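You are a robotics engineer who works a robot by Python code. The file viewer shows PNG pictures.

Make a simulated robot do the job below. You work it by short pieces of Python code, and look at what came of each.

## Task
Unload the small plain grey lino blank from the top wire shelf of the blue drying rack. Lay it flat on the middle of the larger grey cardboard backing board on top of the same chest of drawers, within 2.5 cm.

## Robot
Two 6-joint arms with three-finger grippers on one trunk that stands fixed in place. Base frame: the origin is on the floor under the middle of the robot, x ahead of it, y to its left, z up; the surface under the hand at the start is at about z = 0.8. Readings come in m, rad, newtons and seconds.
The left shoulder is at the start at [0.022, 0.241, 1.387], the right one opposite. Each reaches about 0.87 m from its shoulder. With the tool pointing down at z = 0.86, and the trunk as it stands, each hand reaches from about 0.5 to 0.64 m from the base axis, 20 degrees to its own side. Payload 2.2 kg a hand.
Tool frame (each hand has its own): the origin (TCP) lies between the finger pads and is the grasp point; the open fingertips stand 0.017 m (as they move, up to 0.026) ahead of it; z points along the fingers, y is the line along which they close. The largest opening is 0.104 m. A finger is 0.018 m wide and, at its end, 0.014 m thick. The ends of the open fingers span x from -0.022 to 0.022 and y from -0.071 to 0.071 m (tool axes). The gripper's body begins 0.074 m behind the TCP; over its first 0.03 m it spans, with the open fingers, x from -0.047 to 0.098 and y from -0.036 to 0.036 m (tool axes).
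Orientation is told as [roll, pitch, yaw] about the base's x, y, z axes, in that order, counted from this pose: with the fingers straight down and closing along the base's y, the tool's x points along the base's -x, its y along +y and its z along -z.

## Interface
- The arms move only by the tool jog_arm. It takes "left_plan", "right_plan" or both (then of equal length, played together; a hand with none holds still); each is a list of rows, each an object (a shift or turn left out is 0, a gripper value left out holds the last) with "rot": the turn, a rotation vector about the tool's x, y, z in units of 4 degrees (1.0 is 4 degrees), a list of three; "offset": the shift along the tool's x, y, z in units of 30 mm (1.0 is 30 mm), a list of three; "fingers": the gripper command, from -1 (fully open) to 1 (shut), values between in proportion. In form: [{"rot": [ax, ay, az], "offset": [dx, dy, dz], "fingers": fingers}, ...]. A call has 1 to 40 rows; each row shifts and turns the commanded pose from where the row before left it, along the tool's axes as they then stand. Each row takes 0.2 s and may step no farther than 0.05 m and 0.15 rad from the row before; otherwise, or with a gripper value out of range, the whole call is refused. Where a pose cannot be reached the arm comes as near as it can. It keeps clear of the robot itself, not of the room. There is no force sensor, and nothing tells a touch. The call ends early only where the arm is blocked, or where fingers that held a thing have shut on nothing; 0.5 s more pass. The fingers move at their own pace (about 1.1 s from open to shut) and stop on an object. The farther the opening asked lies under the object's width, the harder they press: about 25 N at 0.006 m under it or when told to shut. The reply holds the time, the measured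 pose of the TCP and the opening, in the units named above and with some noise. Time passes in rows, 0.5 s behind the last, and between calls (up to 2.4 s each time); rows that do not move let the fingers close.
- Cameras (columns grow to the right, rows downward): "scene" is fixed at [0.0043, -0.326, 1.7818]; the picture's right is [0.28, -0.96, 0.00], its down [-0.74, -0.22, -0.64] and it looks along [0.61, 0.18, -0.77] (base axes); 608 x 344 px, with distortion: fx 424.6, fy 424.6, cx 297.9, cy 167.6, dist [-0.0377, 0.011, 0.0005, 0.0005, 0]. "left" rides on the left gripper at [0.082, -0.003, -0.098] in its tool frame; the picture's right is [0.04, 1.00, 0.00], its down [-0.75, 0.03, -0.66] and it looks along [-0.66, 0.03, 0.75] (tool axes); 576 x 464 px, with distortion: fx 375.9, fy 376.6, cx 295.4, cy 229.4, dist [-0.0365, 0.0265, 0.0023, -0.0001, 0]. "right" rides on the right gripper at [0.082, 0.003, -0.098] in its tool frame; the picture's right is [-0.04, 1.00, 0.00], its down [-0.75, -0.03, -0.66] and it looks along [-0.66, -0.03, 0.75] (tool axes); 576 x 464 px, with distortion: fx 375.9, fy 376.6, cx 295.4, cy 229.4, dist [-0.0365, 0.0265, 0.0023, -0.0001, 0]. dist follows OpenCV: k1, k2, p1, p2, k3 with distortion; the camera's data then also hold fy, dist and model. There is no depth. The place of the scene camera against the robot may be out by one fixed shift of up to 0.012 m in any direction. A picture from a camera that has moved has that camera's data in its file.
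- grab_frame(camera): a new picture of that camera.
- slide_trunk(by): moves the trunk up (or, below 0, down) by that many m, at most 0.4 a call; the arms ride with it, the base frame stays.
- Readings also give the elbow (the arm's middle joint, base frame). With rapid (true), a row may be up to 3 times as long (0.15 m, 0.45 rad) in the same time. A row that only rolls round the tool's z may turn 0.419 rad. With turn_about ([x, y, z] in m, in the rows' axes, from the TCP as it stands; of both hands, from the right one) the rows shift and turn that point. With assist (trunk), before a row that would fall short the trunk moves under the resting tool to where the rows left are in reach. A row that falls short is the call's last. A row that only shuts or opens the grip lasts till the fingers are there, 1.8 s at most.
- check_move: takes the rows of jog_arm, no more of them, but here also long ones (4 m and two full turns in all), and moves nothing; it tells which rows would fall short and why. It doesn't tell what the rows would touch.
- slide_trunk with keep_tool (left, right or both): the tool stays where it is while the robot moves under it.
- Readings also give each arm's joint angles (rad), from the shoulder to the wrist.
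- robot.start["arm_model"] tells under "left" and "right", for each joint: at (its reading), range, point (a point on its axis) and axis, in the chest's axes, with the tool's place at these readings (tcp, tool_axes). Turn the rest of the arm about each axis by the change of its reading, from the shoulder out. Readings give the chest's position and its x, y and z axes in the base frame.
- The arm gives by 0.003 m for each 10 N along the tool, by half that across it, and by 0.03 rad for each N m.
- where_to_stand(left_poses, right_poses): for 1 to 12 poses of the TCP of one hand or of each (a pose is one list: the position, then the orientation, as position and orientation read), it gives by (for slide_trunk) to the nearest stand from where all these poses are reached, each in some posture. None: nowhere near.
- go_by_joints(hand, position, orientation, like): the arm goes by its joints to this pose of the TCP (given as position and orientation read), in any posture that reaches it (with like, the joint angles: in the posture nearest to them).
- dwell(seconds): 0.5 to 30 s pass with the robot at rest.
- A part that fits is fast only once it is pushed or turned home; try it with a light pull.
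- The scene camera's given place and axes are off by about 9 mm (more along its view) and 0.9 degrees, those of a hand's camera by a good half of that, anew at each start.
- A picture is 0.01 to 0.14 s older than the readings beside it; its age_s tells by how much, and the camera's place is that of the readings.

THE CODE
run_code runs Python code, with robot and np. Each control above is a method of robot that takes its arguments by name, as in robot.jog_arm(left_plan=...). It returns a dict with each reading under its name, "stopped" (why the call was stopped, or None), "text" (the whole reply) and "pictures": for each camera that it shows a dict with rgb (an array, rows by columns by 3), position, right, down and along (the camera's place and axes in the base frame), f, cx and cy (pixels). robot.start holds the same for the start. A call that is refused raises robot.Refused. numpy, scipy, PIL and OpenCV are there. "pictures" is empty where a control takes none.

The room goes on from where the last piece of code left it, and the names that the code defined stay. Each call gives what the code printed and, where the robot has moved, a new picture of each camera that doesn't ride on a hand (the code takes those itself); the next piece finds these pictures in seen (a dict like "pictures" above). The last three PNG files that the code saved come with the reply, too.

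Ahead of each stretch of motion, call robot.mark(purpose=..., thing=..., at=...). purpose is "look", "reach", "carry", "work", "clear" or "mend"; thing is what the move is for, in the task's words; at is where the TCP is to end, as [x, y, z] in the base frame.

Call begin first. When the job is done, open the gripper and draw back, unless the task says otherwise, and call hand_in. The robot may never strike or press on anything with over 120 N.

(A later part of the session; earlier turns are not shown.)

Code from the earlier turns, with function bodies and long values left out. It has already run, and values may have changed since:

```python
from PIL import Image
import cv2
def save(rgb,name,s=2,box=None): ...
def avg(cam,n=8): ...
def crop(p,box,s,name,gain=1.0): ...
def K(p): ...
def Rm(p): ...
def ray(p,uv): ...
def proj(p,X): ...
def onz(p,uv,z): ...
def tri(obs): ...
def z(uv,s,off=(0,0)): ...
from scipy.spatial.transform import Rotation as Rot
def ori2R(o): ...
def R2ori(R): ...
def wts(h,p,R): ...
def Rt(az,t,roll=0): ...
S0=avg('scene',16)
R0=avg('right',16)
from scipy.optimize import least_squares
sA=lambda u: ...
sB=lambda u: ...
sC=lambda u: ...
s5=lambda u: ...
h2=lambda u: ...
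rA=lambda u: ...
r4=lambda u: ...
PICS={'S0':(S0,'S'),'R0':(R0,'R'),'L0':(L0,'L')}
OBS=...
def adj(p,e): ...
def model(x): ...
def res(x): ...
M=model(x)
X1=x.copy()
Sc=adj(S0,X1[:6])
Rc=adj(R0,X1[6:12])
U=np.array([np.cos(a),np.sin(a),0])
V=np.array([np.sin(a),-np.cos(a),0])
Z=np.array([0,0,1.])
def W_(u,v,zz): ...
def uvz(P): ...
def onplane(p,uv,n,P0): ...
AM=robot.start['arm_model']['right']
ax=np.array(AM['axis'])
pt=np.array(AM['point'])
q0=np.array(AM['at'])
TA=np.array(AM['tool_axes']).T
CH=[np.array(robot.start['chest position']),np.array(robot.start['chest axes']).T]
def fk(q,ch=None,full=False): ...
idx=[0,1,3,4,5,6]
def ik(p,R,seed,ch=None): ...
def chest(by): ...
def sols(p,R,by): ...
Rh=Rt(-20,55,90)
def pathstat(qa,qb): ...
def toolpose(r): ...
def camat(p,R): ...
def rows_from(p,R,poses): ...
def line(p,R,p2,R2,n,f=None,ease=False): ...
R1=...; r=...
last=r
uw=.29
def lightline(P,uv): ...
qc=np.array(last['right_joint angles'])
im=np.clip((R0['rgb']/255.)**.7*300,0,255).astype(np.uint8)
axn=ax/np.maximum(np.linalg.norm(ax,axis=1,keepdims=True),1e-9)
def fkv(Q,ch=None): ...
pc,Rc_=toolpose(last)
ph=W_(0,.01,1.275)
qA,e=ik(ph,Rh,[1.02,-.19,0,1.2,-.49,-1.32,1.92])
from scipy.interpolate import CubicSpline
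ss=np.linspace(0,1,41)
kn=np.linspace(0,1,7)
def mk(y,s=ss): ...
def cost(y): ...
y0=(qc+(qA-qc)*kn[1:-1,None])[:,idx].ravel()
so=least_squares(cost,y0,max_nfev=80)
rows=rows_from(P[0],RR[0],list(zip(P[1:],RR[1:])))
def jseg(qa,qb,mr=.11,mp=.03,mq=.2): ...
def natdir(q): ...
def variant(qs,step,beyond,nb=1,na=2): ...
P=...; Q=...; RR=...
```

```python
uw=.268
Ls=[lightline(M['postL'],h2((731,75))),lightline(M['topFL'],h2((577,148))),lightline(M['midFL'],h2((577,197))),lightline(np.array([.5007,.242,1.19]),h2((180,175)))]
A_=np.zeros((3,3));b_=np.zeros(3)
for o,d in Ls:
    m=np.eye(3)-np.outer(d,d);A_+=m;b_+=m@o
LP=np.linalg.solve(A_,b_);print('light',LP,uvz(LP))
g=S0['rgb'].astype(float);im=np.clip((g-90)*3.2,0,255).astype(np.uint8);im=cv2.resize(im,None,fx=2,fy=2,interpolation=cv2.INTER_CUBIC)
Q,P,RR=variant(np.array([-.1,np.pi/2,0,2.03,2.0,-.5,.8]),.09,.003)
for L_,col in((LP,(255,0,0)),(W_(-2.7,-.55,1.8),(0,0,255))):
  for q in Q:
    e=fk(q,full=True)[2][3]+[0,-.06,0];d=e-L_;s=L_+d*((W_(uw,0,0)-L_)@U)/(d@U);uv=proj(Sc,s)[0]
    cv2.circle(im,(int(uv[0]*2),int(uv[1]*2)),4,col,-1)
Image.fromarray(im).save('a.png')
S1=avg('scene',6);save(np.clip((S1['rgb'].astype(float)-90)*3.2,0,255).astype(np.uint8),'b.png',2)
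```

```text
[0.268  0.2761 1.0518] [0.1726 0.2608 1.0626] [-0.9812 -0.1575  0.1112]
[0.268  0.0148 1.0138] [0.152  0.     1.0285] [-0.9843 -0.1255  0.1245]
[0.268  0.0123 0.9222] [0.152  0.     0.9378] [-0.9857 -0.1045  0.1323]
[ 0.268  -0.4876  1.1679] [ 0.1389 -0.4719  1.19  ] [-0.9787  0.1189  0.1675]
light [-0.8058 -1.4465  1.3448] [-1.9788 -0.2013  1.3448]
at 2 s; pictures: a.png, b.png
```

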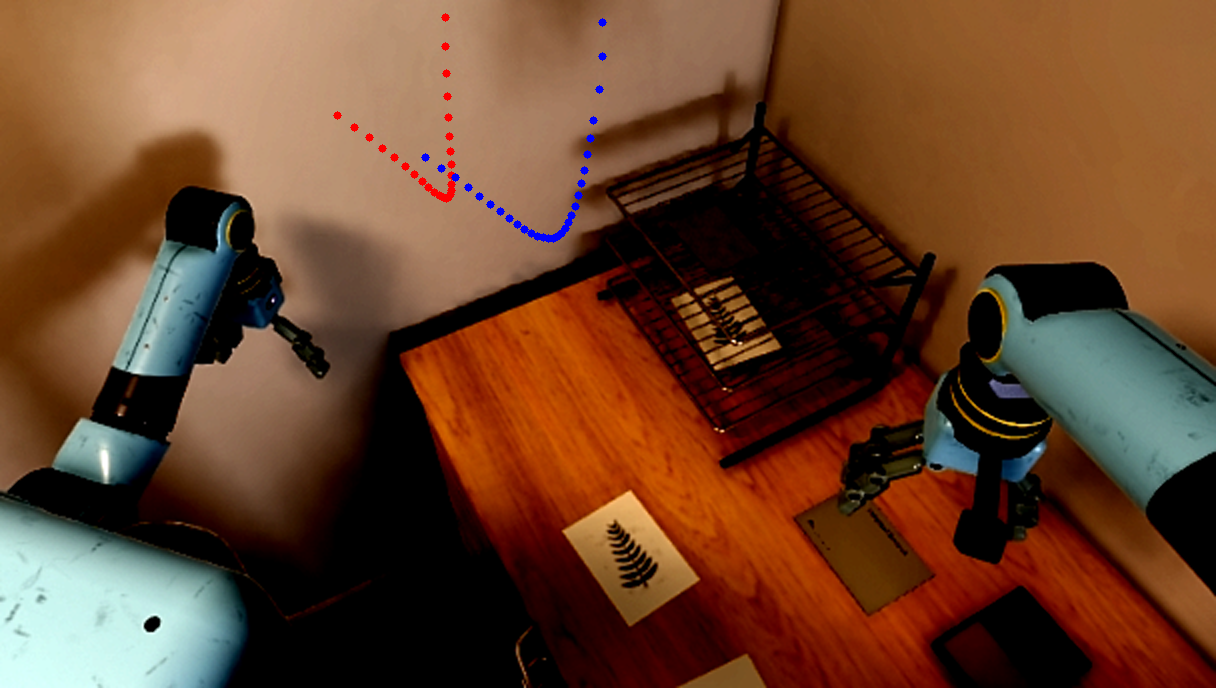

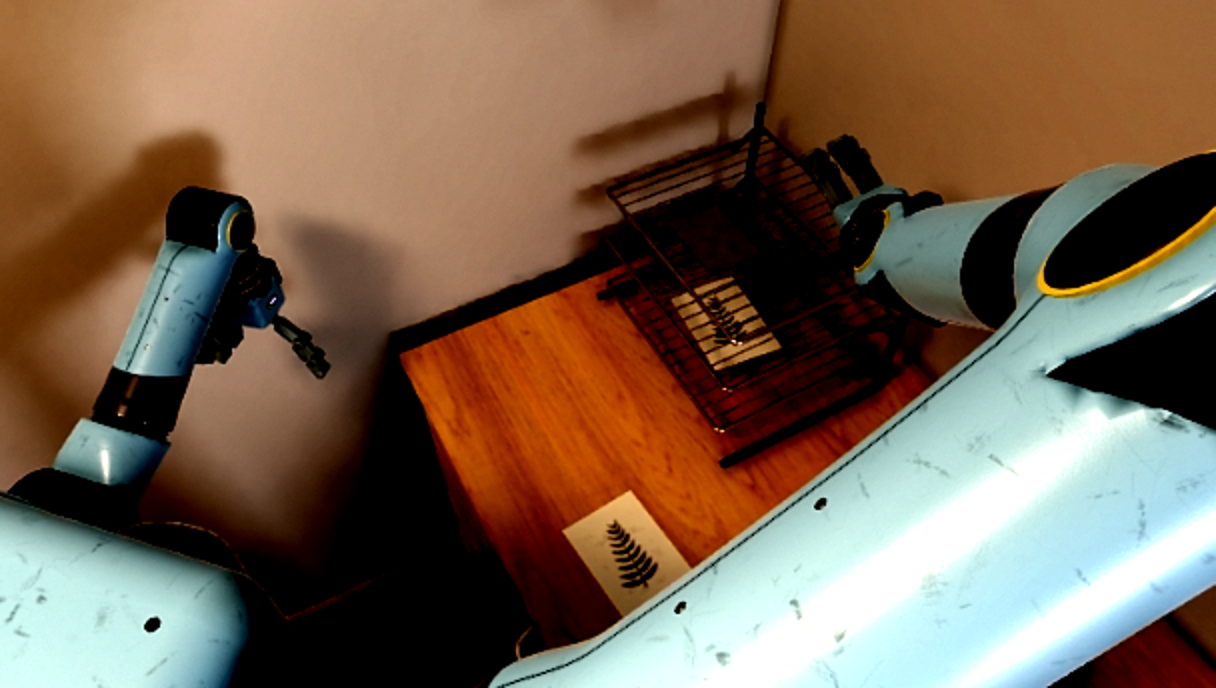

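```python
ph=W_(0,.005,1.25);qA,e=ik(ph,Rh,qA)
def variant2(qs,step,beyond,nb=1,na=2,q2m=.75):
    d,n=natdir(qs)
    pre=[qs-d*step*k for k in range(nb,0,-1)];post=[qs+d*step*k for k in range(1,na+1)]
    Q=np.vstack([qc[None],jseg(qc,pre[0],mr=.13),*pre[1:],qs,*post]);P,RR,_=fkv(Q)
    ang=np.linalg.norm(Rot.from_matrix(RR[-1].T@Rh).as_rotvec());n=int(np.ceil(ang*1.5/.135))
    L=line(P[-1],RR[-1],ph,Rh,n,ease=True);q=Q[-1];QQ=[]
    v=P[-1]-P[-2];w=Rot.from_matrix(RR[-1]@RR[-2].T).as_rotvec()
    L2=[]
    for i,(p,R,_) in enumerate(L):
        s=(i+1)/n;h=n*s*(1-s)**6
        p=p+v*h;R=Rot.from_rotvec(w*h).as_matrix()@R;L2.append((p,R))
        q,e=ik(p,R,q-np.array([0,.05,0,0,0,0,0]));QQ.append(q)
    Q=np.vstack([Q,QQ]);P=np.vstack([P,[l[0] for l in L2]]);RR=np.concatenate([RR,[l[1] for l in L2]])
    P[:,1]-=beyond*np.exp(-((Q[:,1]-np.pi/2)/.3)**2)
    return Q,P,RR
def test(P,RR):
    out=[]
    for dy in(-.0015,-.0007,0,.0007,.0015):
        P2=P.copy();P2[1:,1]+=dy
        t=robot.check_move(right_plan=rows_from(P2[0],RR[0],list(zip(P2[1:],RR[1:]))))['text'];out.append('ok' if t.startswith('every') else t[28:45])
    return out
VV={}
for k,qs in enumerate(([-.1,np.pi/2,0,2.03,2.0,-.5,.8],[-.05,np.pi/2,0,1.95,1.9,-.7,.8],[0.05,np.pi/2,0,1.95,2.2,-.7,.9],[-.15,np.pi/2,0,1.95,1.7,-.6,1.0])):
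    Q,P,RR=variant2(np.array(qs),.11,.002);VV[k]=(Q,P,RR)
    print(k,len(Q),P[:,2].min().round(3),P[:,2].max().round(3),test(P,RR))
```

```text
0 22 1.211 1.273 ['ok', 'ok', 'ok', 'ok', ' row 8, 9, 10, 11']
1 23 1.181 1.278 ['ok', 'ok', 'ok', 'ok', 'ok']
2 24 1.25 1.314 ['ok', 'ok', 'ok', 'ok', 'ok']
3 22 1.134 1.27 ['ok', 'ok', 'ok', 'ok', 'ok']
at 2 s; pictures: scene
```

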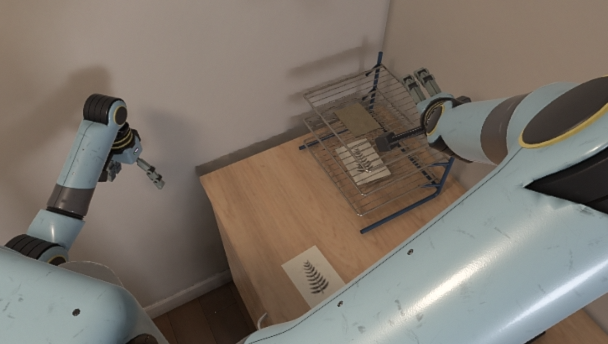

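```python
Q,P,RR=variant2(np.array([0.03,np.pi/2,0,1.95,2.15,-.7,.9]),.11,.002)
for i in range(len(Q)):print(np.round(Q[i],2),P[i],RR[i][:,2],round(np.linalg.norm(Rot.from_matrix(RR[i].T@RR[max(i-1,0)]).as_rotvec()),3),round(np.linalg.norm(P[i]-P[max(i-1,0)]),3))
print(test(P,RR))
# half steps through the crossing
P2=[P[0]];R2=[RR[0]]
for i in range(1,len(P)):
    for p,R,_ in line(P[i-1],RR[i-1],P[i],RR[i],2 if i<15 else 1):P2.append(p);R2.append(R)
print(len(P2),test(np.array(P2),np.array(R2)))
```

```text
[-0.56  2.49  0.    1.87  2.72  0.18  0.72] [ 0.6    -0.3806  1.2702] [ 0.8047  0.14   -0.5771] 0.0 0.0
[-0.45  2.36  0.    1.88  2.62  0.03  0.75] [ 0.5782 -0.3911  1.2831] [ 0.7757  0.2106 -0.595 ] 0.093 0.027
[-0.35  2.22  0.    1.9   2.52 -0.12  0.79] [ 0.5557 -0.3967  1.2923] [ 0.7443  0.2838 -0.6046] 0.088 0.025
[-0.25  2.09  0.    1.91  2.41 -0.27  0.82] [ 0.5339 -0.3982  1.2982] [ 0.7101  0.3556 -0.6077] 0.082 0.023
[-0.15  1.95  0.    1.92  2.31 -0.42  0.86] [ 0.5138 -0.3961  1.3013] [ 0.6733  0.4223 -0.6069] 0.076 0.02
[-0.05  1.82  0.    1.94  2.21 -0.57  0.89] [ 0.4965 -0.3913  1.3021] [ 0.6348  0.4809 -0.6049] 0.071 0.018
[ 0.05  1.68  0.    1.95  2.11 -0.72  0.92] [ 0.4826 -0.384   1.3016] [ 0.5962  0.5291 -0.6038] 0.065 0.016
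[ 0.03  1.57  0.    1.95  2.15 -0.7   0.9 ] [ 0.4833 -0.3684  1.2834] [ 0.5925  0.6107 -0.5254] 0.138 0.024
[ 0.01  1.46  0.    1.95  2.19 -0.68  0.88] [ 0.4835 -0.3526  1.2673] [ 0.5925  0.6768 -0.437 ] 0.137 0.023
[-0.01  1.35  0.    1.95  2.22 -0.65  0.85] [ 0.4833 -0.337   1.253 ] [ 0.5968  0.7262 -0.3415] 0.137 0.021
[ 0.01  1.24  0.    1.95  2.15 -0.66  0.91] [ 0.4869 -0.3247  1.2439] [ 0.6103  0.74   -0.2828] 0.086 0.016
[ 0.06  1.14  0.    1.97  1.95 -0.69  1.09] [ 0.4973 -0.3162  1.2416] [ 0.6398  0.7142 -0.284 ] 0.048 0.014
[ 0.15  1.02  0.    1.99  1.66 -0.78  1.32] [ 0.5134 -0.3084  1.2426] [ 0.6803  0.6607 -0.3173] 0.076 0.018
[ 0.26  0.87  0.    2.01  1.37 -0.93  1.52] [ 0.534  -0.2996  1.2449] [ 0.7261  0.5841 -0.3629] 0.101 0.023
[ 0.37  0.69  0.    2.01  1.09 -1.11  1.63] [ 0.5579 -0.289   1.2471] [ 0.7708  0.4887 -0.4089] 0.116 0.026
[ 0.46  0.5   0.    1.99  0.81 -1.29  1.68] [ 0.5841 -0.2766  1.2489] [ 0.8085  0.3795 -0.4499] 0.125 0.029
[ 0.55  0.31  0.    1.95  0.54 -1.41  1.67] [ 0.6114 -0.263   1.25  ] [ 0.8347  0.2627 -0.4842] 0.128 0.031
[ 0.62  0.14  0.    1.88  0.27 -1.45  1.65] [ 0.6387 -0.2487  1.2505] [ 0.847   0.1445 -0.5117] 0.126 0.031
[ 0.68 -0.    0.    1.77  0.03 -1.44  1.65] [ 0.6649 -0.2347  1.2506] [ 0.8454  0.0313 -0.5332] 0.12 0.03
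[ 0.75 -0.1   0.    1.65 -0.17 -1.41  1.7 ] [ 0.6888 -0.2216  1.2505] [ 0.8326 -0.0709 -0.5494] 0.11 0.027
[ 0.81 -0.17  0.    1.53 -0.33 -1.36  1.77] [ 0.7093 -0.2102  1.2503] [ 0.8129 -0.1572 -0.5608] 0.094 0.023
[ 0.86 -0.21  0.    1.41 -0.45 -1.33  1.84] [ 0.7254 -0.2013  1.2502] [ 0.7921 -0.2232 -0.5682] 0.073 0.018
[ 0.91 -0.23  0.    1.32 -0.52 -1.32  1.9 ] [ 0.7359 -0.1955  1.25  ] [ 0.776  -0.2653 -0.5723] 0.048 0.012
[ 0.92 -0.24  0.    1.28 -0.54 -1.31  1.93] [ 0.7396 -0.1934  1.25  ] [ 0.7698 -0.2802 -0.5736] 0.017 0.004
['ok', 'ok', 'ok', 'ok', 'ok']
38 [' row 14 (row 14: ', ' row 14 (row 14: ', ' row 15 (row 15: ', 'ok', 'ok']
at 2 s; pictures: scene
```

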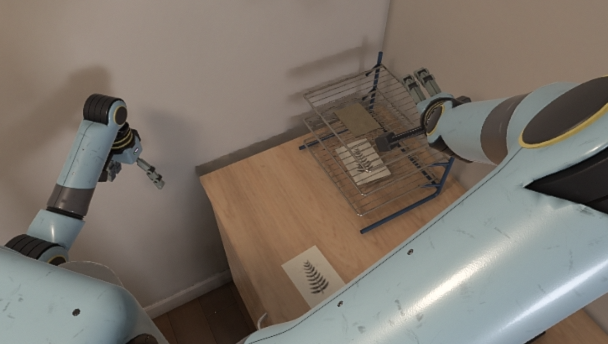

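```python
Q,P,RR=variant2(np.array([0.03,np.pi/2,0,1.95,2.15,-.7,.9]),.11,.0012)
poses=[(P[i],RR[i],(1 if i>=14 else None)) for i in range(1,len(P))]
rows=rows_from(P[0],RR[0],poses)
t=robot.check_move(right_plan=rows)['text'];print(t)
if t.startswith('every'):
    robot.mark(purpose='reach',thing='small plain grey lino blank',at=ph.tolist())
    last=robot.jog_arm(right_plan=rows);print(last['text'],last['stopped'],last['pictures'].keys())
    R2=avg('right',8);crop(R2,(0,0,576,464),2,'a.png',1.3);T2=toolpose(last)
```

```text
every row is in reach
time_s: 7.3
left_position: [0.5007, 0.2418, 0.9789]
left_orientation: [0.0, 0.001, 0.001]
left_width: 0.1041
left_joint angles: [0.457, -0.002, 0.0, 1.538, -0.002, -1.988, 0.0]
left_elbow: [0.1989, 0.2424, 1.0916]
right_position: [0.7399, -0.1918, 1.2495]
right_orientation: [0.963, -0.002, -1.917]
right_width: 0.0
right_joint angles: [0.918, -0.237, 0.0, 1.293, -0.538, -1.307, 1.918]
right_elbow: [0.3049, -0.1588, 1.2038]
right joints allow a turn about the tool's z of: [1.047, -4.887]
trunk travel left (down, up): [-0.579, 0.163]
chest position: [0.0023, -0.0006, 1.3869]
chest axes: [[1.0, 0.0, -0.0068], [0.0, 1.0, 0.0], [0.0068, 0.0, 1.0]] None dict_keys([])
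at 7 s; pictures: scene, a.png
```

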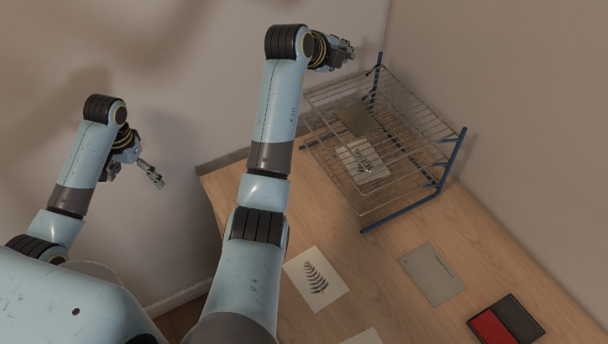

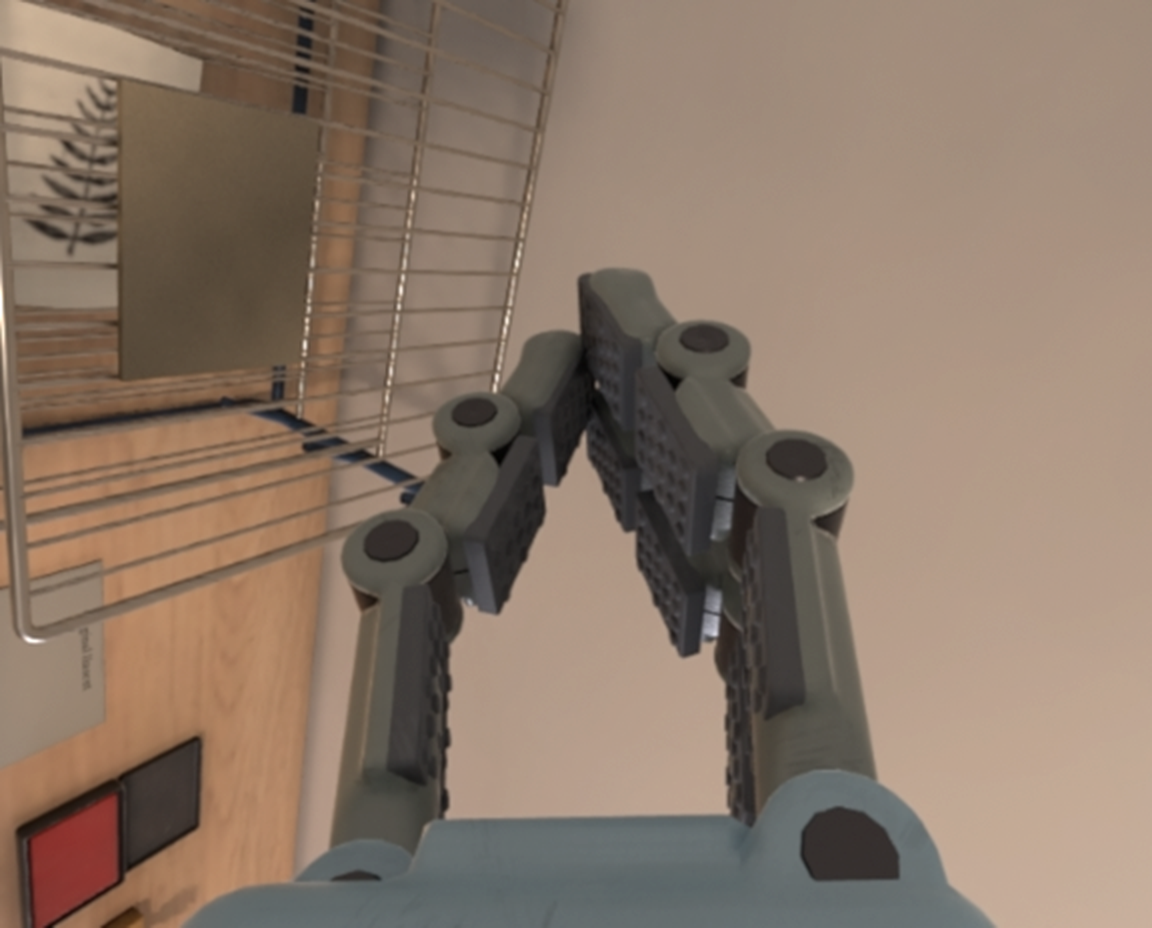

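```python
S2=avg('scene',10);R2=avg('right',12)
robot.mark(purpose='reach',thing='small plain grey lino blank',at=(ph-[0,0,.125]).tolist())
last=robot.slide_trunk(by=-0.125);print(last['text'],last['stopped'])
R3=avg('right',12);crop(R3,(0,0,576,464),2,'a.png',1.3);T3=toolpose(last);crop(R3,(0,0,260,260),4,'b.png',1.5)
```

```text
time_s: 9.5
left_position: [0.5015, 0.2417, 0.8555]
left_orientation: [0.0, 0.001, 0.001]
left_width: 0.1041
left_joint angles: [0.464, 0.0, 0.0, 1.569, 0.0, -2.0, 0.0]
left_elbow: [0.198, 0.2421, 0.9633]
right_position: [0.7402, -0.1924, 1.1242]
right_orientation: [0.964, -0.001, -1.912]
right_width: 0.0
right_joint angles: [0.925, -0.241, 0.0, 1.33, -0.539, -1.321, 1.904]
right_elbow: [0.3078, -0.1596, 1.0735]
trunk travel left (down, up): [-0.454, 0.288]
chest position: [0.0085, 0.0001, 1.2618]
chest axes: [[0.9994, 0.0, -0.0334], [0.0, 1.0, 0.0], [0.0334, 0.0, 0.9994]] None
at 9 s; pictures: scene, a.png, b.png
```

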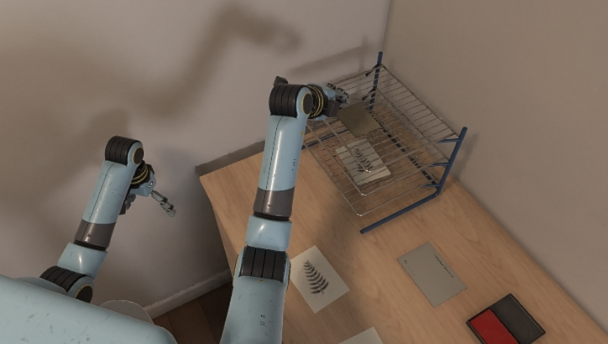

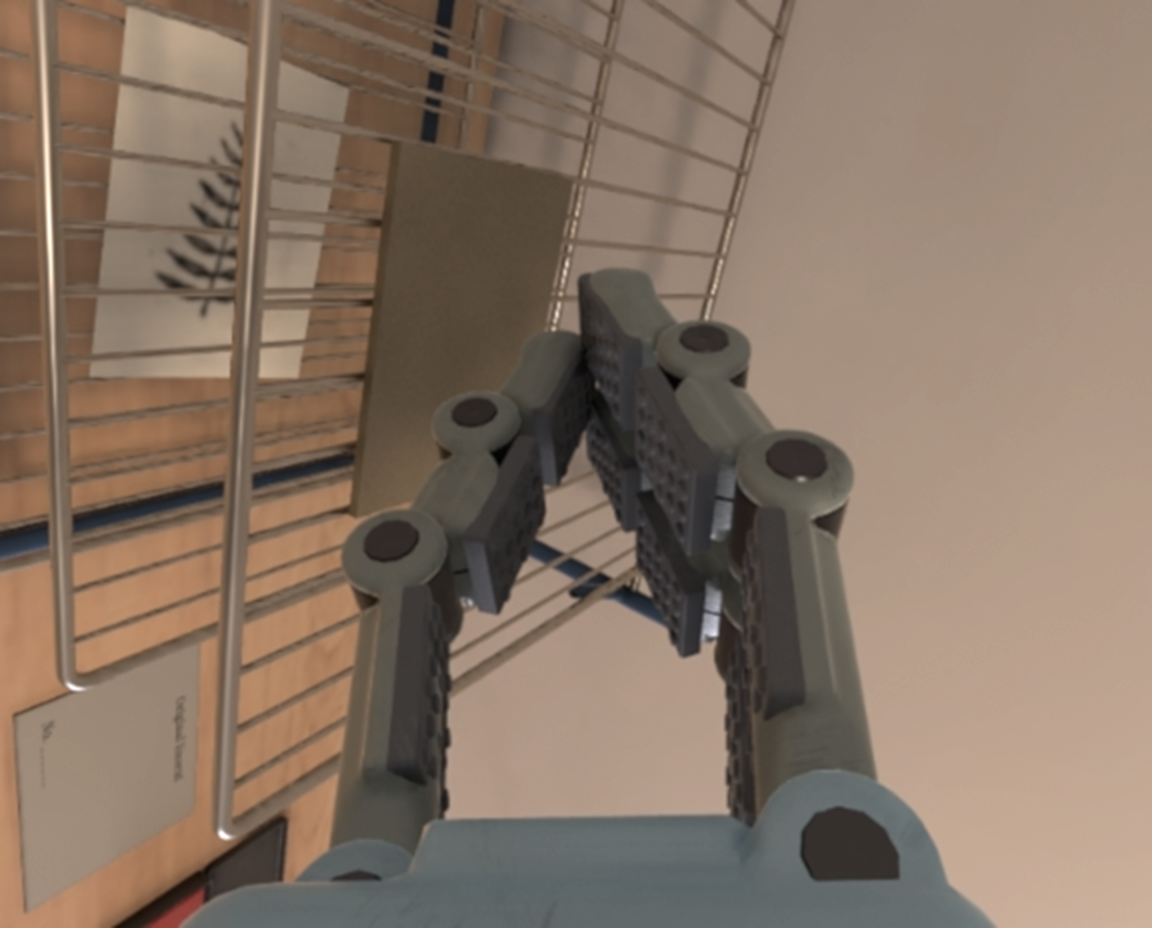

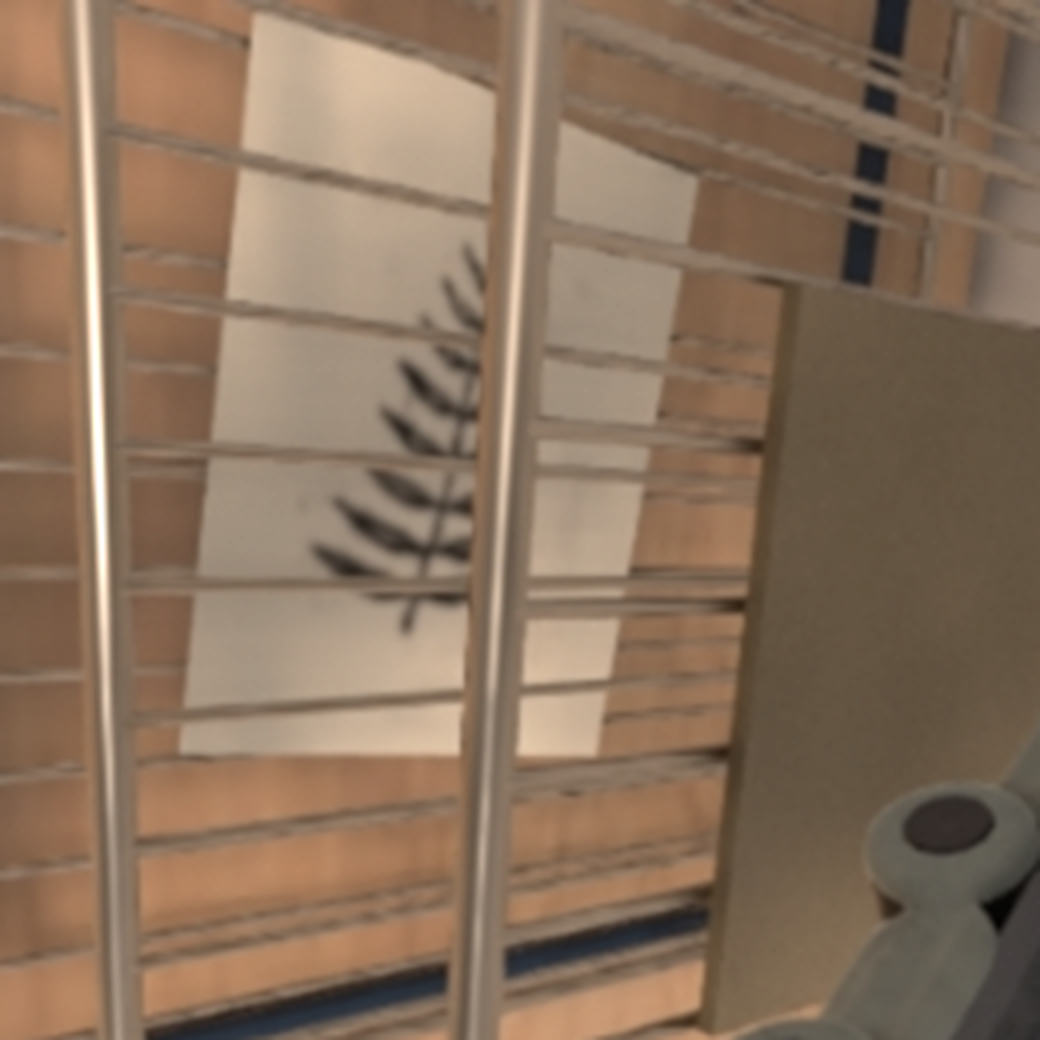

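```python
R3=avg('right',24)
crop(R3,(90,220,200,430),6,'a.png',1.3)
crop(R2,(0,30,170,200),6,'b.png',1.6)
crop(R3,(110,50,300,170),6,'c.png',1.7)
```

```text
at 9 s; pictures: a.png, b.png, c.png
```

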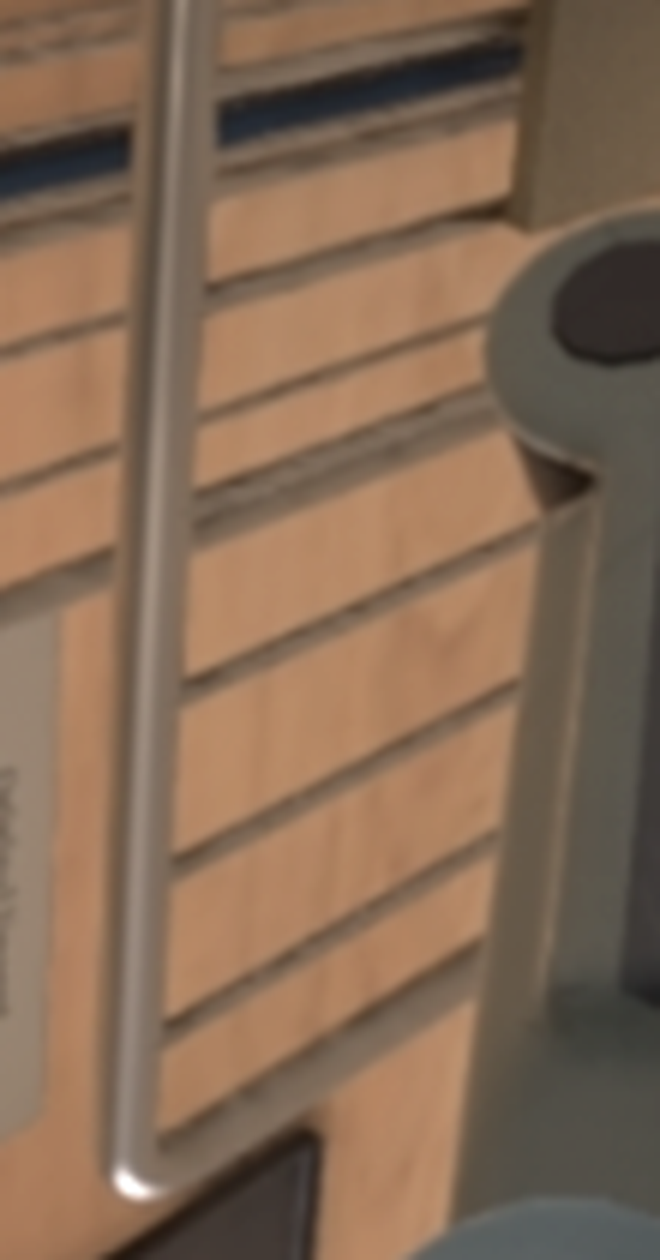

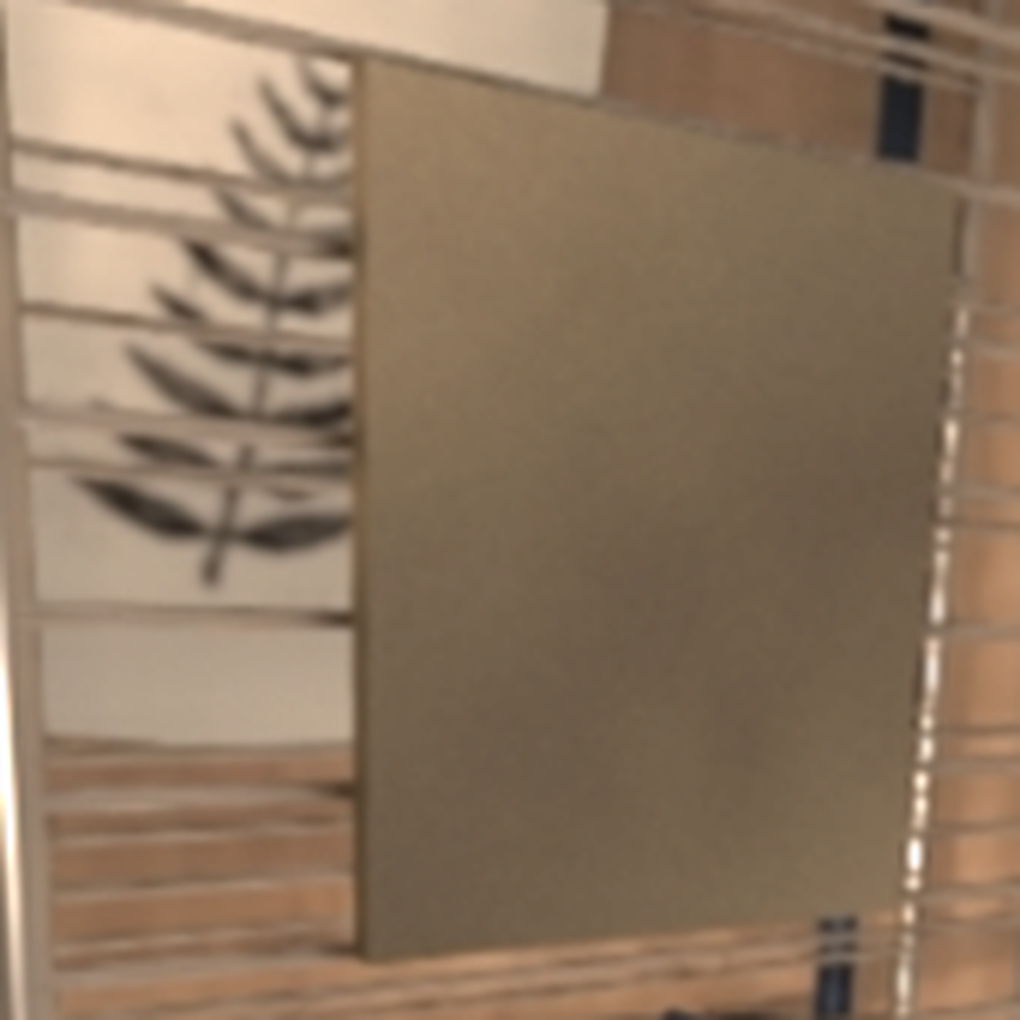

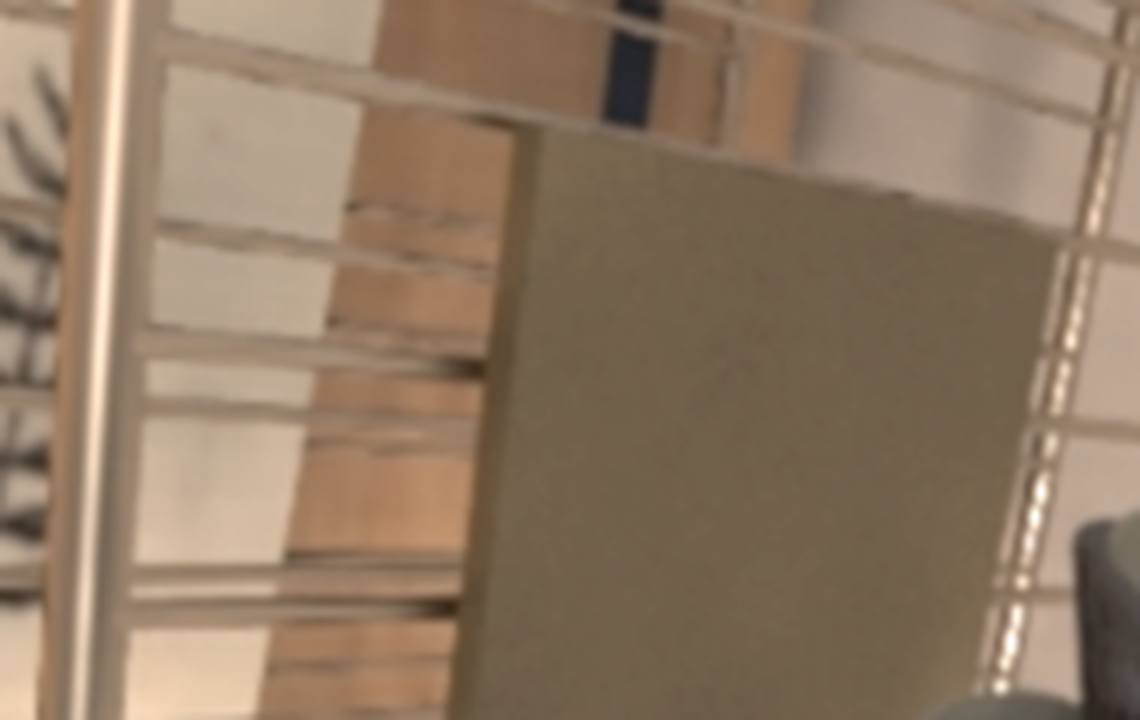

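```python
a3=lambda u:z(u,6,(90,220));b2=lambda u:z(u,6,(0,30));c3=lambda u:z(u,6,(110,50))
PICS.update({'R1':(R1,'R'),'R2':(R2,'R'),'R3':(R3,'R')})
OBS2=[('postR','R1',h2((349,275))),
('blFL','R2',b2((368,60))),('blBL','R2',b2((955,181))),('blBR','R2',b2((897,906))),('blFR','R2',b2((372,960))),
('blFL','R3',c3((541,128))),('blBL','R3',c3((1058,238))),('blFR','R3',a3((530,234))),
('b4','R2',h2((102,560))),('b3','R2',h2((105,722))),('b4','R3',h2((199,646))),('b3','R3',h2((194,811))),('b1','R3',h2((13,715))),('b2','R3',h2((26,911)))]
OBS=OBS[:38]+[o for o in OBS2 if o[:2]!=('b4','R3')]
sol=least_squares(res,X1,x_scale=.01,loss='soft_l1');x=sol.x;sd=np.sqrt(np.diag(np.linalg.inv(sol.jac.T@sol.jac)))
print(sol.cost,x[:18]);
for n,a,b in zip('zt,ox,oy,a,W,ztop,dz,Wp,vp,zp,vf,bu,bv,bl,bw,bz,ba'.split(','),x[18:],sd[18:]):print(n,round(a,4),round(b,4))
print(np.round(sol.fun[:2*len(OBS)].reshape(-1,2)*.5,1).tolist())
X2=x.copy();M=model(x)
a=X2[21];U=np.array([np.cos(a),np.sin(a),0]);V=np.array([np.sin(a),-np.cos(a),0]);O=np.array([X2[19],X2[20],0])
def ortho(p,zz,ur=(-.18,.08),vr=(-.02,.28),res_=.0003):
    uu,vv=np.meshgrid(np.arange(*ur,res_),np.arange(*vr,res_));X=O+uu[...,None]*U+vv[...,None]*V+zz*Z
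    m=proj(p,X.reshape(-1,3)).reshape(*uu.shape,2).astype(np.float32)
    return cv2.remap(np.clip(p['rgb']*1.4,0,255).astype(np.uint8),m[...,0],m[...,1],cv2.INTER_CUBIC)
Image.fromarray(ortho(adj(R2,X2[6:12]),X2[23])).save('a.png');Image.fromarray(ortho(adj(R3,X2[6:12]),X2[23])).save('b.png')
Image.fromarray(ortho(adj(R1,X2[6:12]),X2[23])).save('c.png')
```

```text
24.496500172347556 [-0.0011 -0.0002  0.0003 -0.003  -0.0057  0.0008 -0.0003 -0.     -0.0064
 -0.0118  0.0055 -0.0019 -0.0082  0.0006 -0.0012 -0.0005 -0.01    0.0022]
zt 0.8067 0.0028
ox 0.7274 0.0018
oy -0.1927 0.0016
a 0.7871 0.0029
W 0.3 0.0019
ztop 1.0408 0.0026
dz 0.0895 0.0008
Wp 0.3405 0.0022
vp 0.2571 0.0013
zp 1.0738 0.0023
vf 0.0005 0.0009
bu 0.0002 0.0013
bv 0.0683 0.0008
bl 0.0987 0.0005
bw 0.0734 0.0004
bz 0.0064 0.0014
ba -0.0038 0.0037
[[0.1, 0.8], [0.1, 1.2], [-0.1, 0.0], [0.0, 0.2], [0.4, 0.2], [0.3, -0.3], [-0.1, -0.1], [0.2, 0.2], [-0.5, -0.1], [0.2, -0.4], [-0.0, -0.4], [0.0, 0.0], [0.4, -0.0], [-0.3, 0.0], [0.2, -0.4], [0.0, -0.5], [0.1, -0.3], [-0.2, -0.3], [-0.4, 0.2], [0.4, -0.3], [0.1, 0.4], [-0.5, -0.8], [-0.1, -0.2], [-0.5, -0.4], [-0.2, 0.6], [-0.4, 0.1], [-0.3, -0.0], [-0.2, 0.2], [-0.5, 0.1], [-0.1, -0.2], [0.4, 0.2], [0.2, 0.1], [0.2, 0.0], [0.1, 0.0], [0.7, 0.6], [0.3, 0.2], [-0.1, 0.1], [-0.0, 0.1], [-0.1, -0.2], [0.2, -0.3], [0.3, 0.3], [0.0, 0.3], [0.2, 0.6], [-0.0, 0.2], [-0.3, -0.2], [-0.1, -0.5], [0.0, -0.2], [0.1, -0.2], [-0.7, -0.2], [-0.0, 0.5], [-0.1, -0.3]]
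at 9 s; pictures: a.png, b.png, c.png
```

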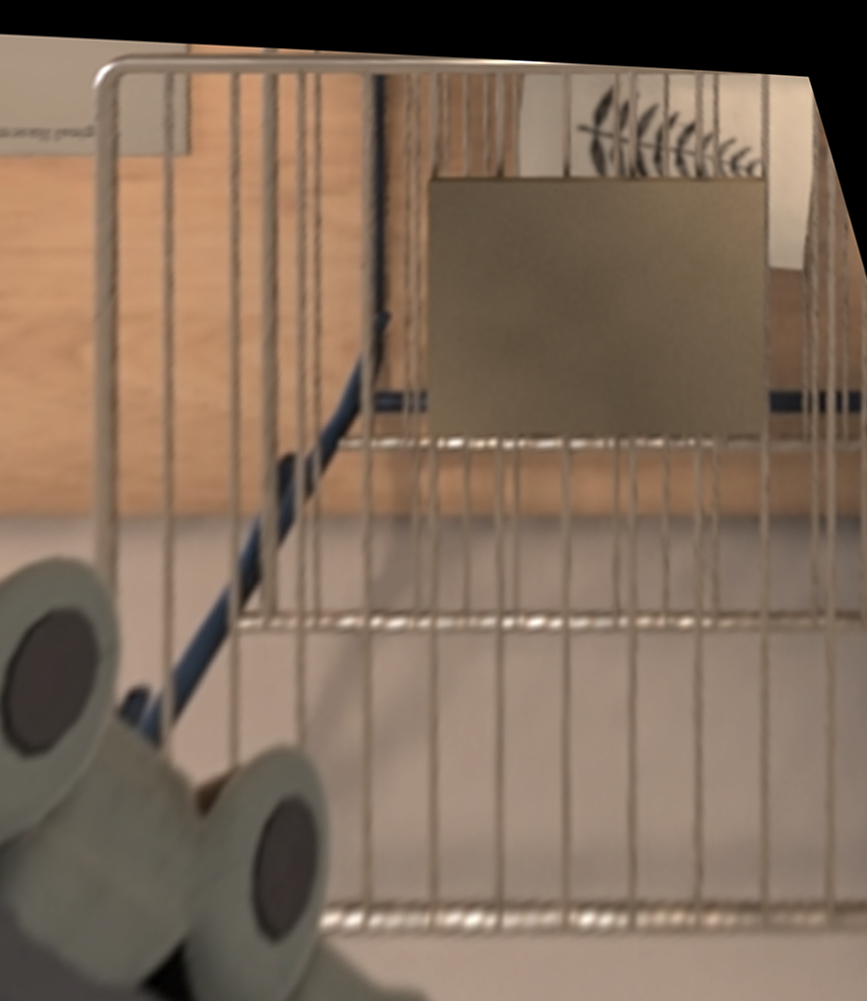

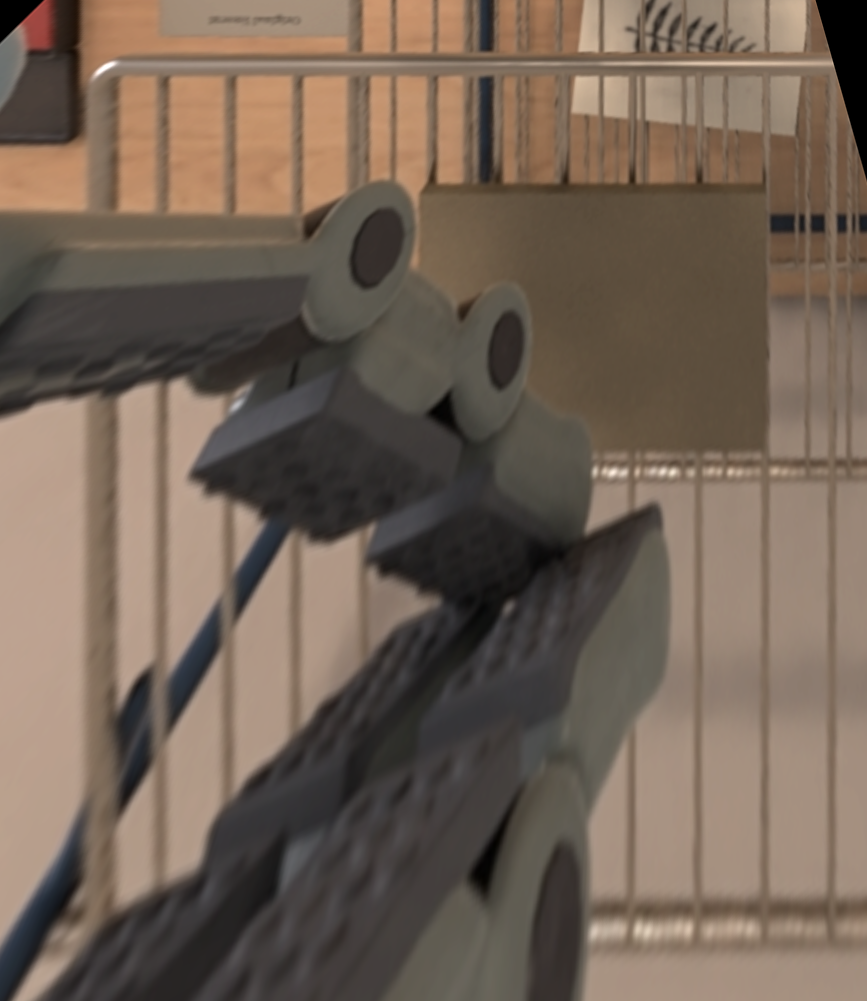

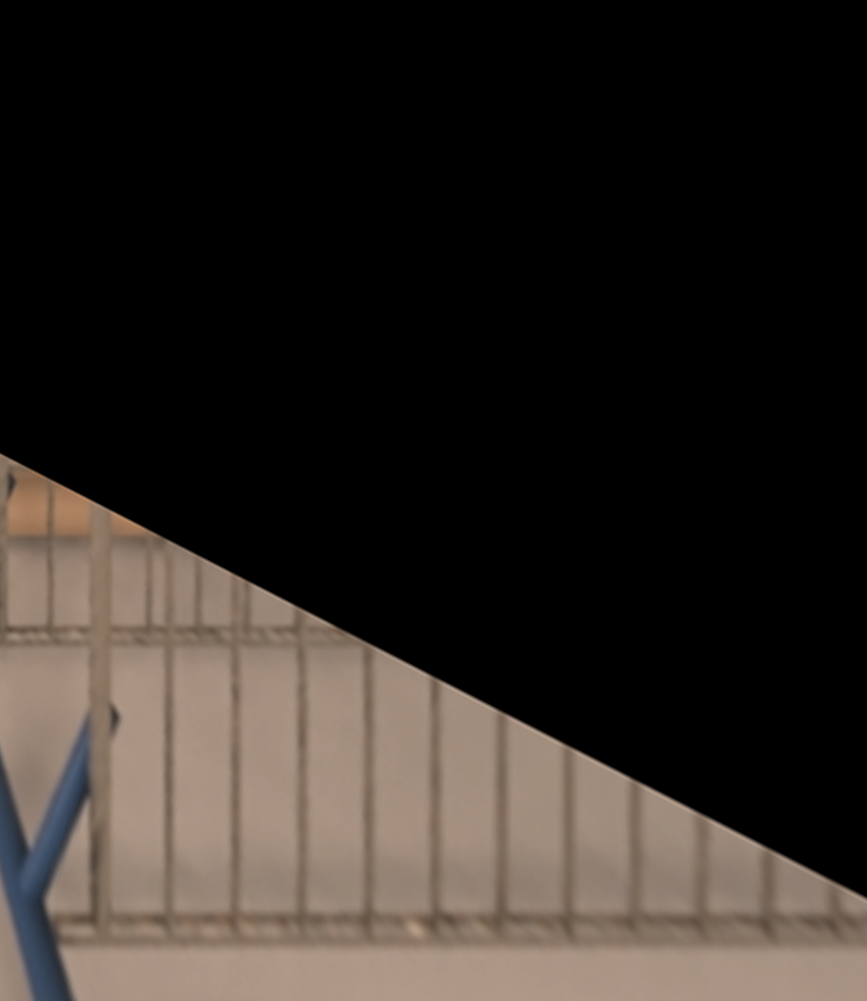

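```python
import matplotlib; matplotlib.use('Agg')
```

```text
Traceback (most recent call last):
  File "code30", line 2, in <module>
    import matplotlib; matplotlib.use('Agg')
    ^^^^^^^^^^^^^^^^^
ModuleNotFoundError: No module named 'matplotlib'
at 9 s; pictures: none, as the robot has not moved
```

```python
from scipy.ndimage import map_coordinates
def prof(p,A,B,half):
    a,b=proj(p,A)[0],proj(p,B)[0];m=proj(p,(A+B)/2)[0];t=(b-a)/np.linalg.norm(b-a);n=np.array([-t[1],t[0]])
    pts=proj(p,A+(B-A)*np.linspace(0,1,25)[:,None]);s=np.arange(-half,half+.01,.1)
    G=pts[:,None]+s[None,:,None]*n
    if G.min()<0 or G[...,0].max()>575 or G[...,1].max()>463: return None
    I=np.stack([map_coordinates(p['rgb'][...,c].astype(float),[G[...,1],G[...,0]],order=3).mean(0) for c in range(3)],-1)
    return s,I,m,n
def cen(p,A,B,half):
    r=prof(p,A,B,half)
    if r is None:return None
    s,I,m,n=r;bg=I[:5].mean(0)+(I[-5:].mean(0)-I[:5].mean(0))*np.linspace(0,1,len(s))[:,None]
    d=np.linalg.norm(I-bg,axis=1);k=np.where(d>.35*d.max())[0]
    return m+n*(s[k[0]]+s[k[-1]])/2,s[k[-1]]-s[k[0]],d.max(),(s[k[0]]+s[k[-1]])/2
cams={k:adj(p,X2[6:12]) for k,(p,c) in PICS.items() if c=='R'}
LO=[]
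def add(view,kind,k,rg,half):
    p=cams[view]
    if kind=='wire':A,B=W_(-.128+k*.0197,rg[0],1.0437),W_(-.128+k*.0197,rg[1],1.0437)
    elif kind=='side':A,B=W_(-.147,rg[0],1.0422),W_(-.147,rg[1],1.0422)
    elif kind=='front':A,B=W_(rg[0],-.001,1.0422),W_(rg[1],-.001,1.0422)
    elif kind=='rear':A,B=W_(rg[0],.2535,1.0422),W_(rg[1],.2535,1.0422)
    c=cen(p,A,B,half)
    if c is None:print(view,kind,k,'out');return
    dist=((A+B)/2-p['position'])@p['along']
    print(view,kind,k,rg,np.round(c[0],1),'w mm',round(c[1]*dist/.376,1),'con',round(c[2]),'off',round(c[3],2));LO.append((view,kind,k,c[0]))
for k in(0,1,2):add('R3','wire',k,(.008,.036),4.5)
add('R3','side',0,(.01,.036),6.5);add('R3','side',0,(.11,.15),6);add('R3','side',0,(.16,.2),5.5)
add('R3','wire',0,(.11,.15),3.5);add('R3','wire',0,(.15,.18),3.5)
for k in(7,8,9,10):add('R3','wire',k,(.2,.24),4)
for k in(8,9,10):add('R3','wire',k,(.13,.17),4)
for rg in((-.126,-.111),(-.105,-.092),(-.086,-.078),(.033,.043),(-.006,.006)):add('R3','front',0,rg,10.5)
for k in(0,1):add('R2','wire',k,(.03,.07),3.5);add('R2','wire',k,(.08,.12),3.5)
add('R2','side',0,(.03,.07),6);add('R2','side',0,(.08,.12),6)
for k in range(3,11):add('R2','wire',k,(.19,.24),3.5)
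add('R2','front',0,(-.12,-.111),6)
add('R1','side',0,(.145,.165),6)
for k in range(0,6):add('R1','wire',k,(.21,.245),3.5)
for k in range(0,3):add('R0','wire',k,(.2,.24),3)
add('R0','side',0,(.05,.08),5);
```

```text
R3 wire 0 (0.008, 0.036) [148.2 373.4] w mm 2.6 con 58 off -0.5
R3 wire 1 (0.008, 0.036) [150.5 347.4] w mm 2.5 con 60 off -0.7
R3 wire 2 (0.008, 0.036) [153.  319.8] w mm 2.5 con 65 off -0.85
R3 side 0 (0.01, 0.036) [145.5 394.2] w mm 4.4 con 61 off -1.05
R3 side 0 (0.11, 0.15) [251.  327.5] w mm 5.9 con 82 off 0.3
R3 side 0 (0.16, 0.2) [282.9 306.9] w mm 5.9 con 63 off 0.4
R3 wire 0 (0.11, 0.15) [256.  309.6] w mm 2.7 con 68 off 0.0
R3 wire 0 (0.15, 0.18) [279.2 295.9] w mm 2.2 con 33 off 0.1
R3 wire 7 (0.2, 0.24) [342.1 147.8] w mm 2.8 con 51 off -0.1
R3 wire 8 (0.2, 0.24) [347.5 126.4] w mm 2.8 con 46 off -0.05
R3 wire 9 (0.2, 0.24) [353.2 104.3] w mm 2.9 con 47 off -0.05
R3 wire 10 (0.2, 0.24) [359.1  81.3] w mm 2.9 con 46 off 0.0
R3 wire 8 (0.13, 0.17) [309.3 122.6] w mm 2.8 con 40 off -0.35
R3 wire 9 (0.13, 0.17) [315.3  95.7] w mm 2.8 con 39 off -0.25
R3 wire 10 (0.13, 0.17) [321.6  67.7] w mm 2.9 con 37 off -0.15
R3 front 0 (-0.126, -0.111) [111.7 379.9] w mm 6.0 con 59 off -1.4
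R3 front 0 (-0.105, -0.092) [113. 351.] w mm 5.9 con 63 off -1.5
R3 front 0 (-0.086, -0.078) [114.3 325.7] w mm 6.1 con 64 off -1.6
R3 front 0 (0.033, 0.043) [127.5  85.7] w mm 1.3 con 109 off -2.5
R3 front 0 (-0.006, 0.006) [122.4 174.1] w mm 6.5 con 90 off -2.0
R2 wire 0 (0.03, 0.07) [ 82.4 276.6] w mm 2.6 con 56 off -0.5
R2 wire 0 (0.08, 0.12) [135.3 260.9] w mm 2.7 con 48 off -0.45
R2 wire 1 (0.03, 0.07) [ 82.7 255.3] w mm 2.6 con 56 off -0.55
R2 wire 1 (0.08, 0.12) [136.6 241.8] w mm 2.7 con 45 off -0.5
R2 side 0 (0.03, 0.07) [ 81.2 295.7] w mm 5.5 con 79 off -0.25
R2 side 0 (0.08, 0.12) [133.1 278.1] w mm 5.4 con 68 off -0.25
R2 wire 3 (0.19, 0.24) [227.9 188.2] w mm 3.0 con 28 off -0.25
R2 wire 4 (0.19, 0.24) [230.6 171.4] w mm 3.1 con 36 off -0.2
R2 wire 5 (0.19, 0.24) [233.3 154.1] w mm 2.9 con 36 off -0.15
R2 wire 6 (0.19, 0.24) [236.2 136.1] w mm 3.0 con 36 off -0.2
R2 wire 7 (0.19, 0.24) [239.1 117.7] w mm 3.1 con 36 off -0.15
R2 wire 8 (0.19, 0.24) [242.2  98.7] w mm 3.1 con 35 off -0.1
R2 wire 9 (0.19, 0.24) [245.4  79.1] w mm 3.2 con 29 off -0.05
R2 wire 10 (0.19, 0.24) [248.6  59. ] w mm 3.2 con 20 off 0.2
R2 front 0 (-0.12, -0.111) [  9.2 282.2] w mm 6.7 con 35 off -0.7
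R1 side 0 (0.145, 0.165) [144.4  25.1] w mm 5.6 con 13 off 0.05
R1 wire 0 (0.21, 0.245) [180.5  77.3] w mm 5.2 con 21 off 0.4
R1 wire 1 (0.21, 0.245) [195.3  67.1] w mm 5.3 con 17 off 0.5
R1 wire 2 (0.21, 0.245) [209.6  57.2] w mm 4.8 con 20 off 0.7
R1 wire 3 (0.21, 0.245) [222.2  47.7] w mm 2.0 con 26 off 2.05
R1 wire 4 (0.21, 0.245) [235.9  38.3] w mm 2.2 con 28 off 1.95
R1 wire 5 (0.21, 0.245) [249.3  29.3] w mm 2.4 con 30 off 1.8
R0 wire 0 (0.2, 0.24) [334.2 371.7] w mm 2.5 con 29 off 1.6
R0 wire 1 (0.2, 0.24) [343.8 376.4] w mm 2.7 con 25 off 1.45
R0 wire 2 (0.2, 0.24) [353.1 381. ] w mm 3.2 con 21 off 1.3
R0 side 0 (0.05, 0.08) [419.7 317.5] w mm 7.6 con 56 off 1.05
at 9 s; pictures: none, as the robot has not moved
```

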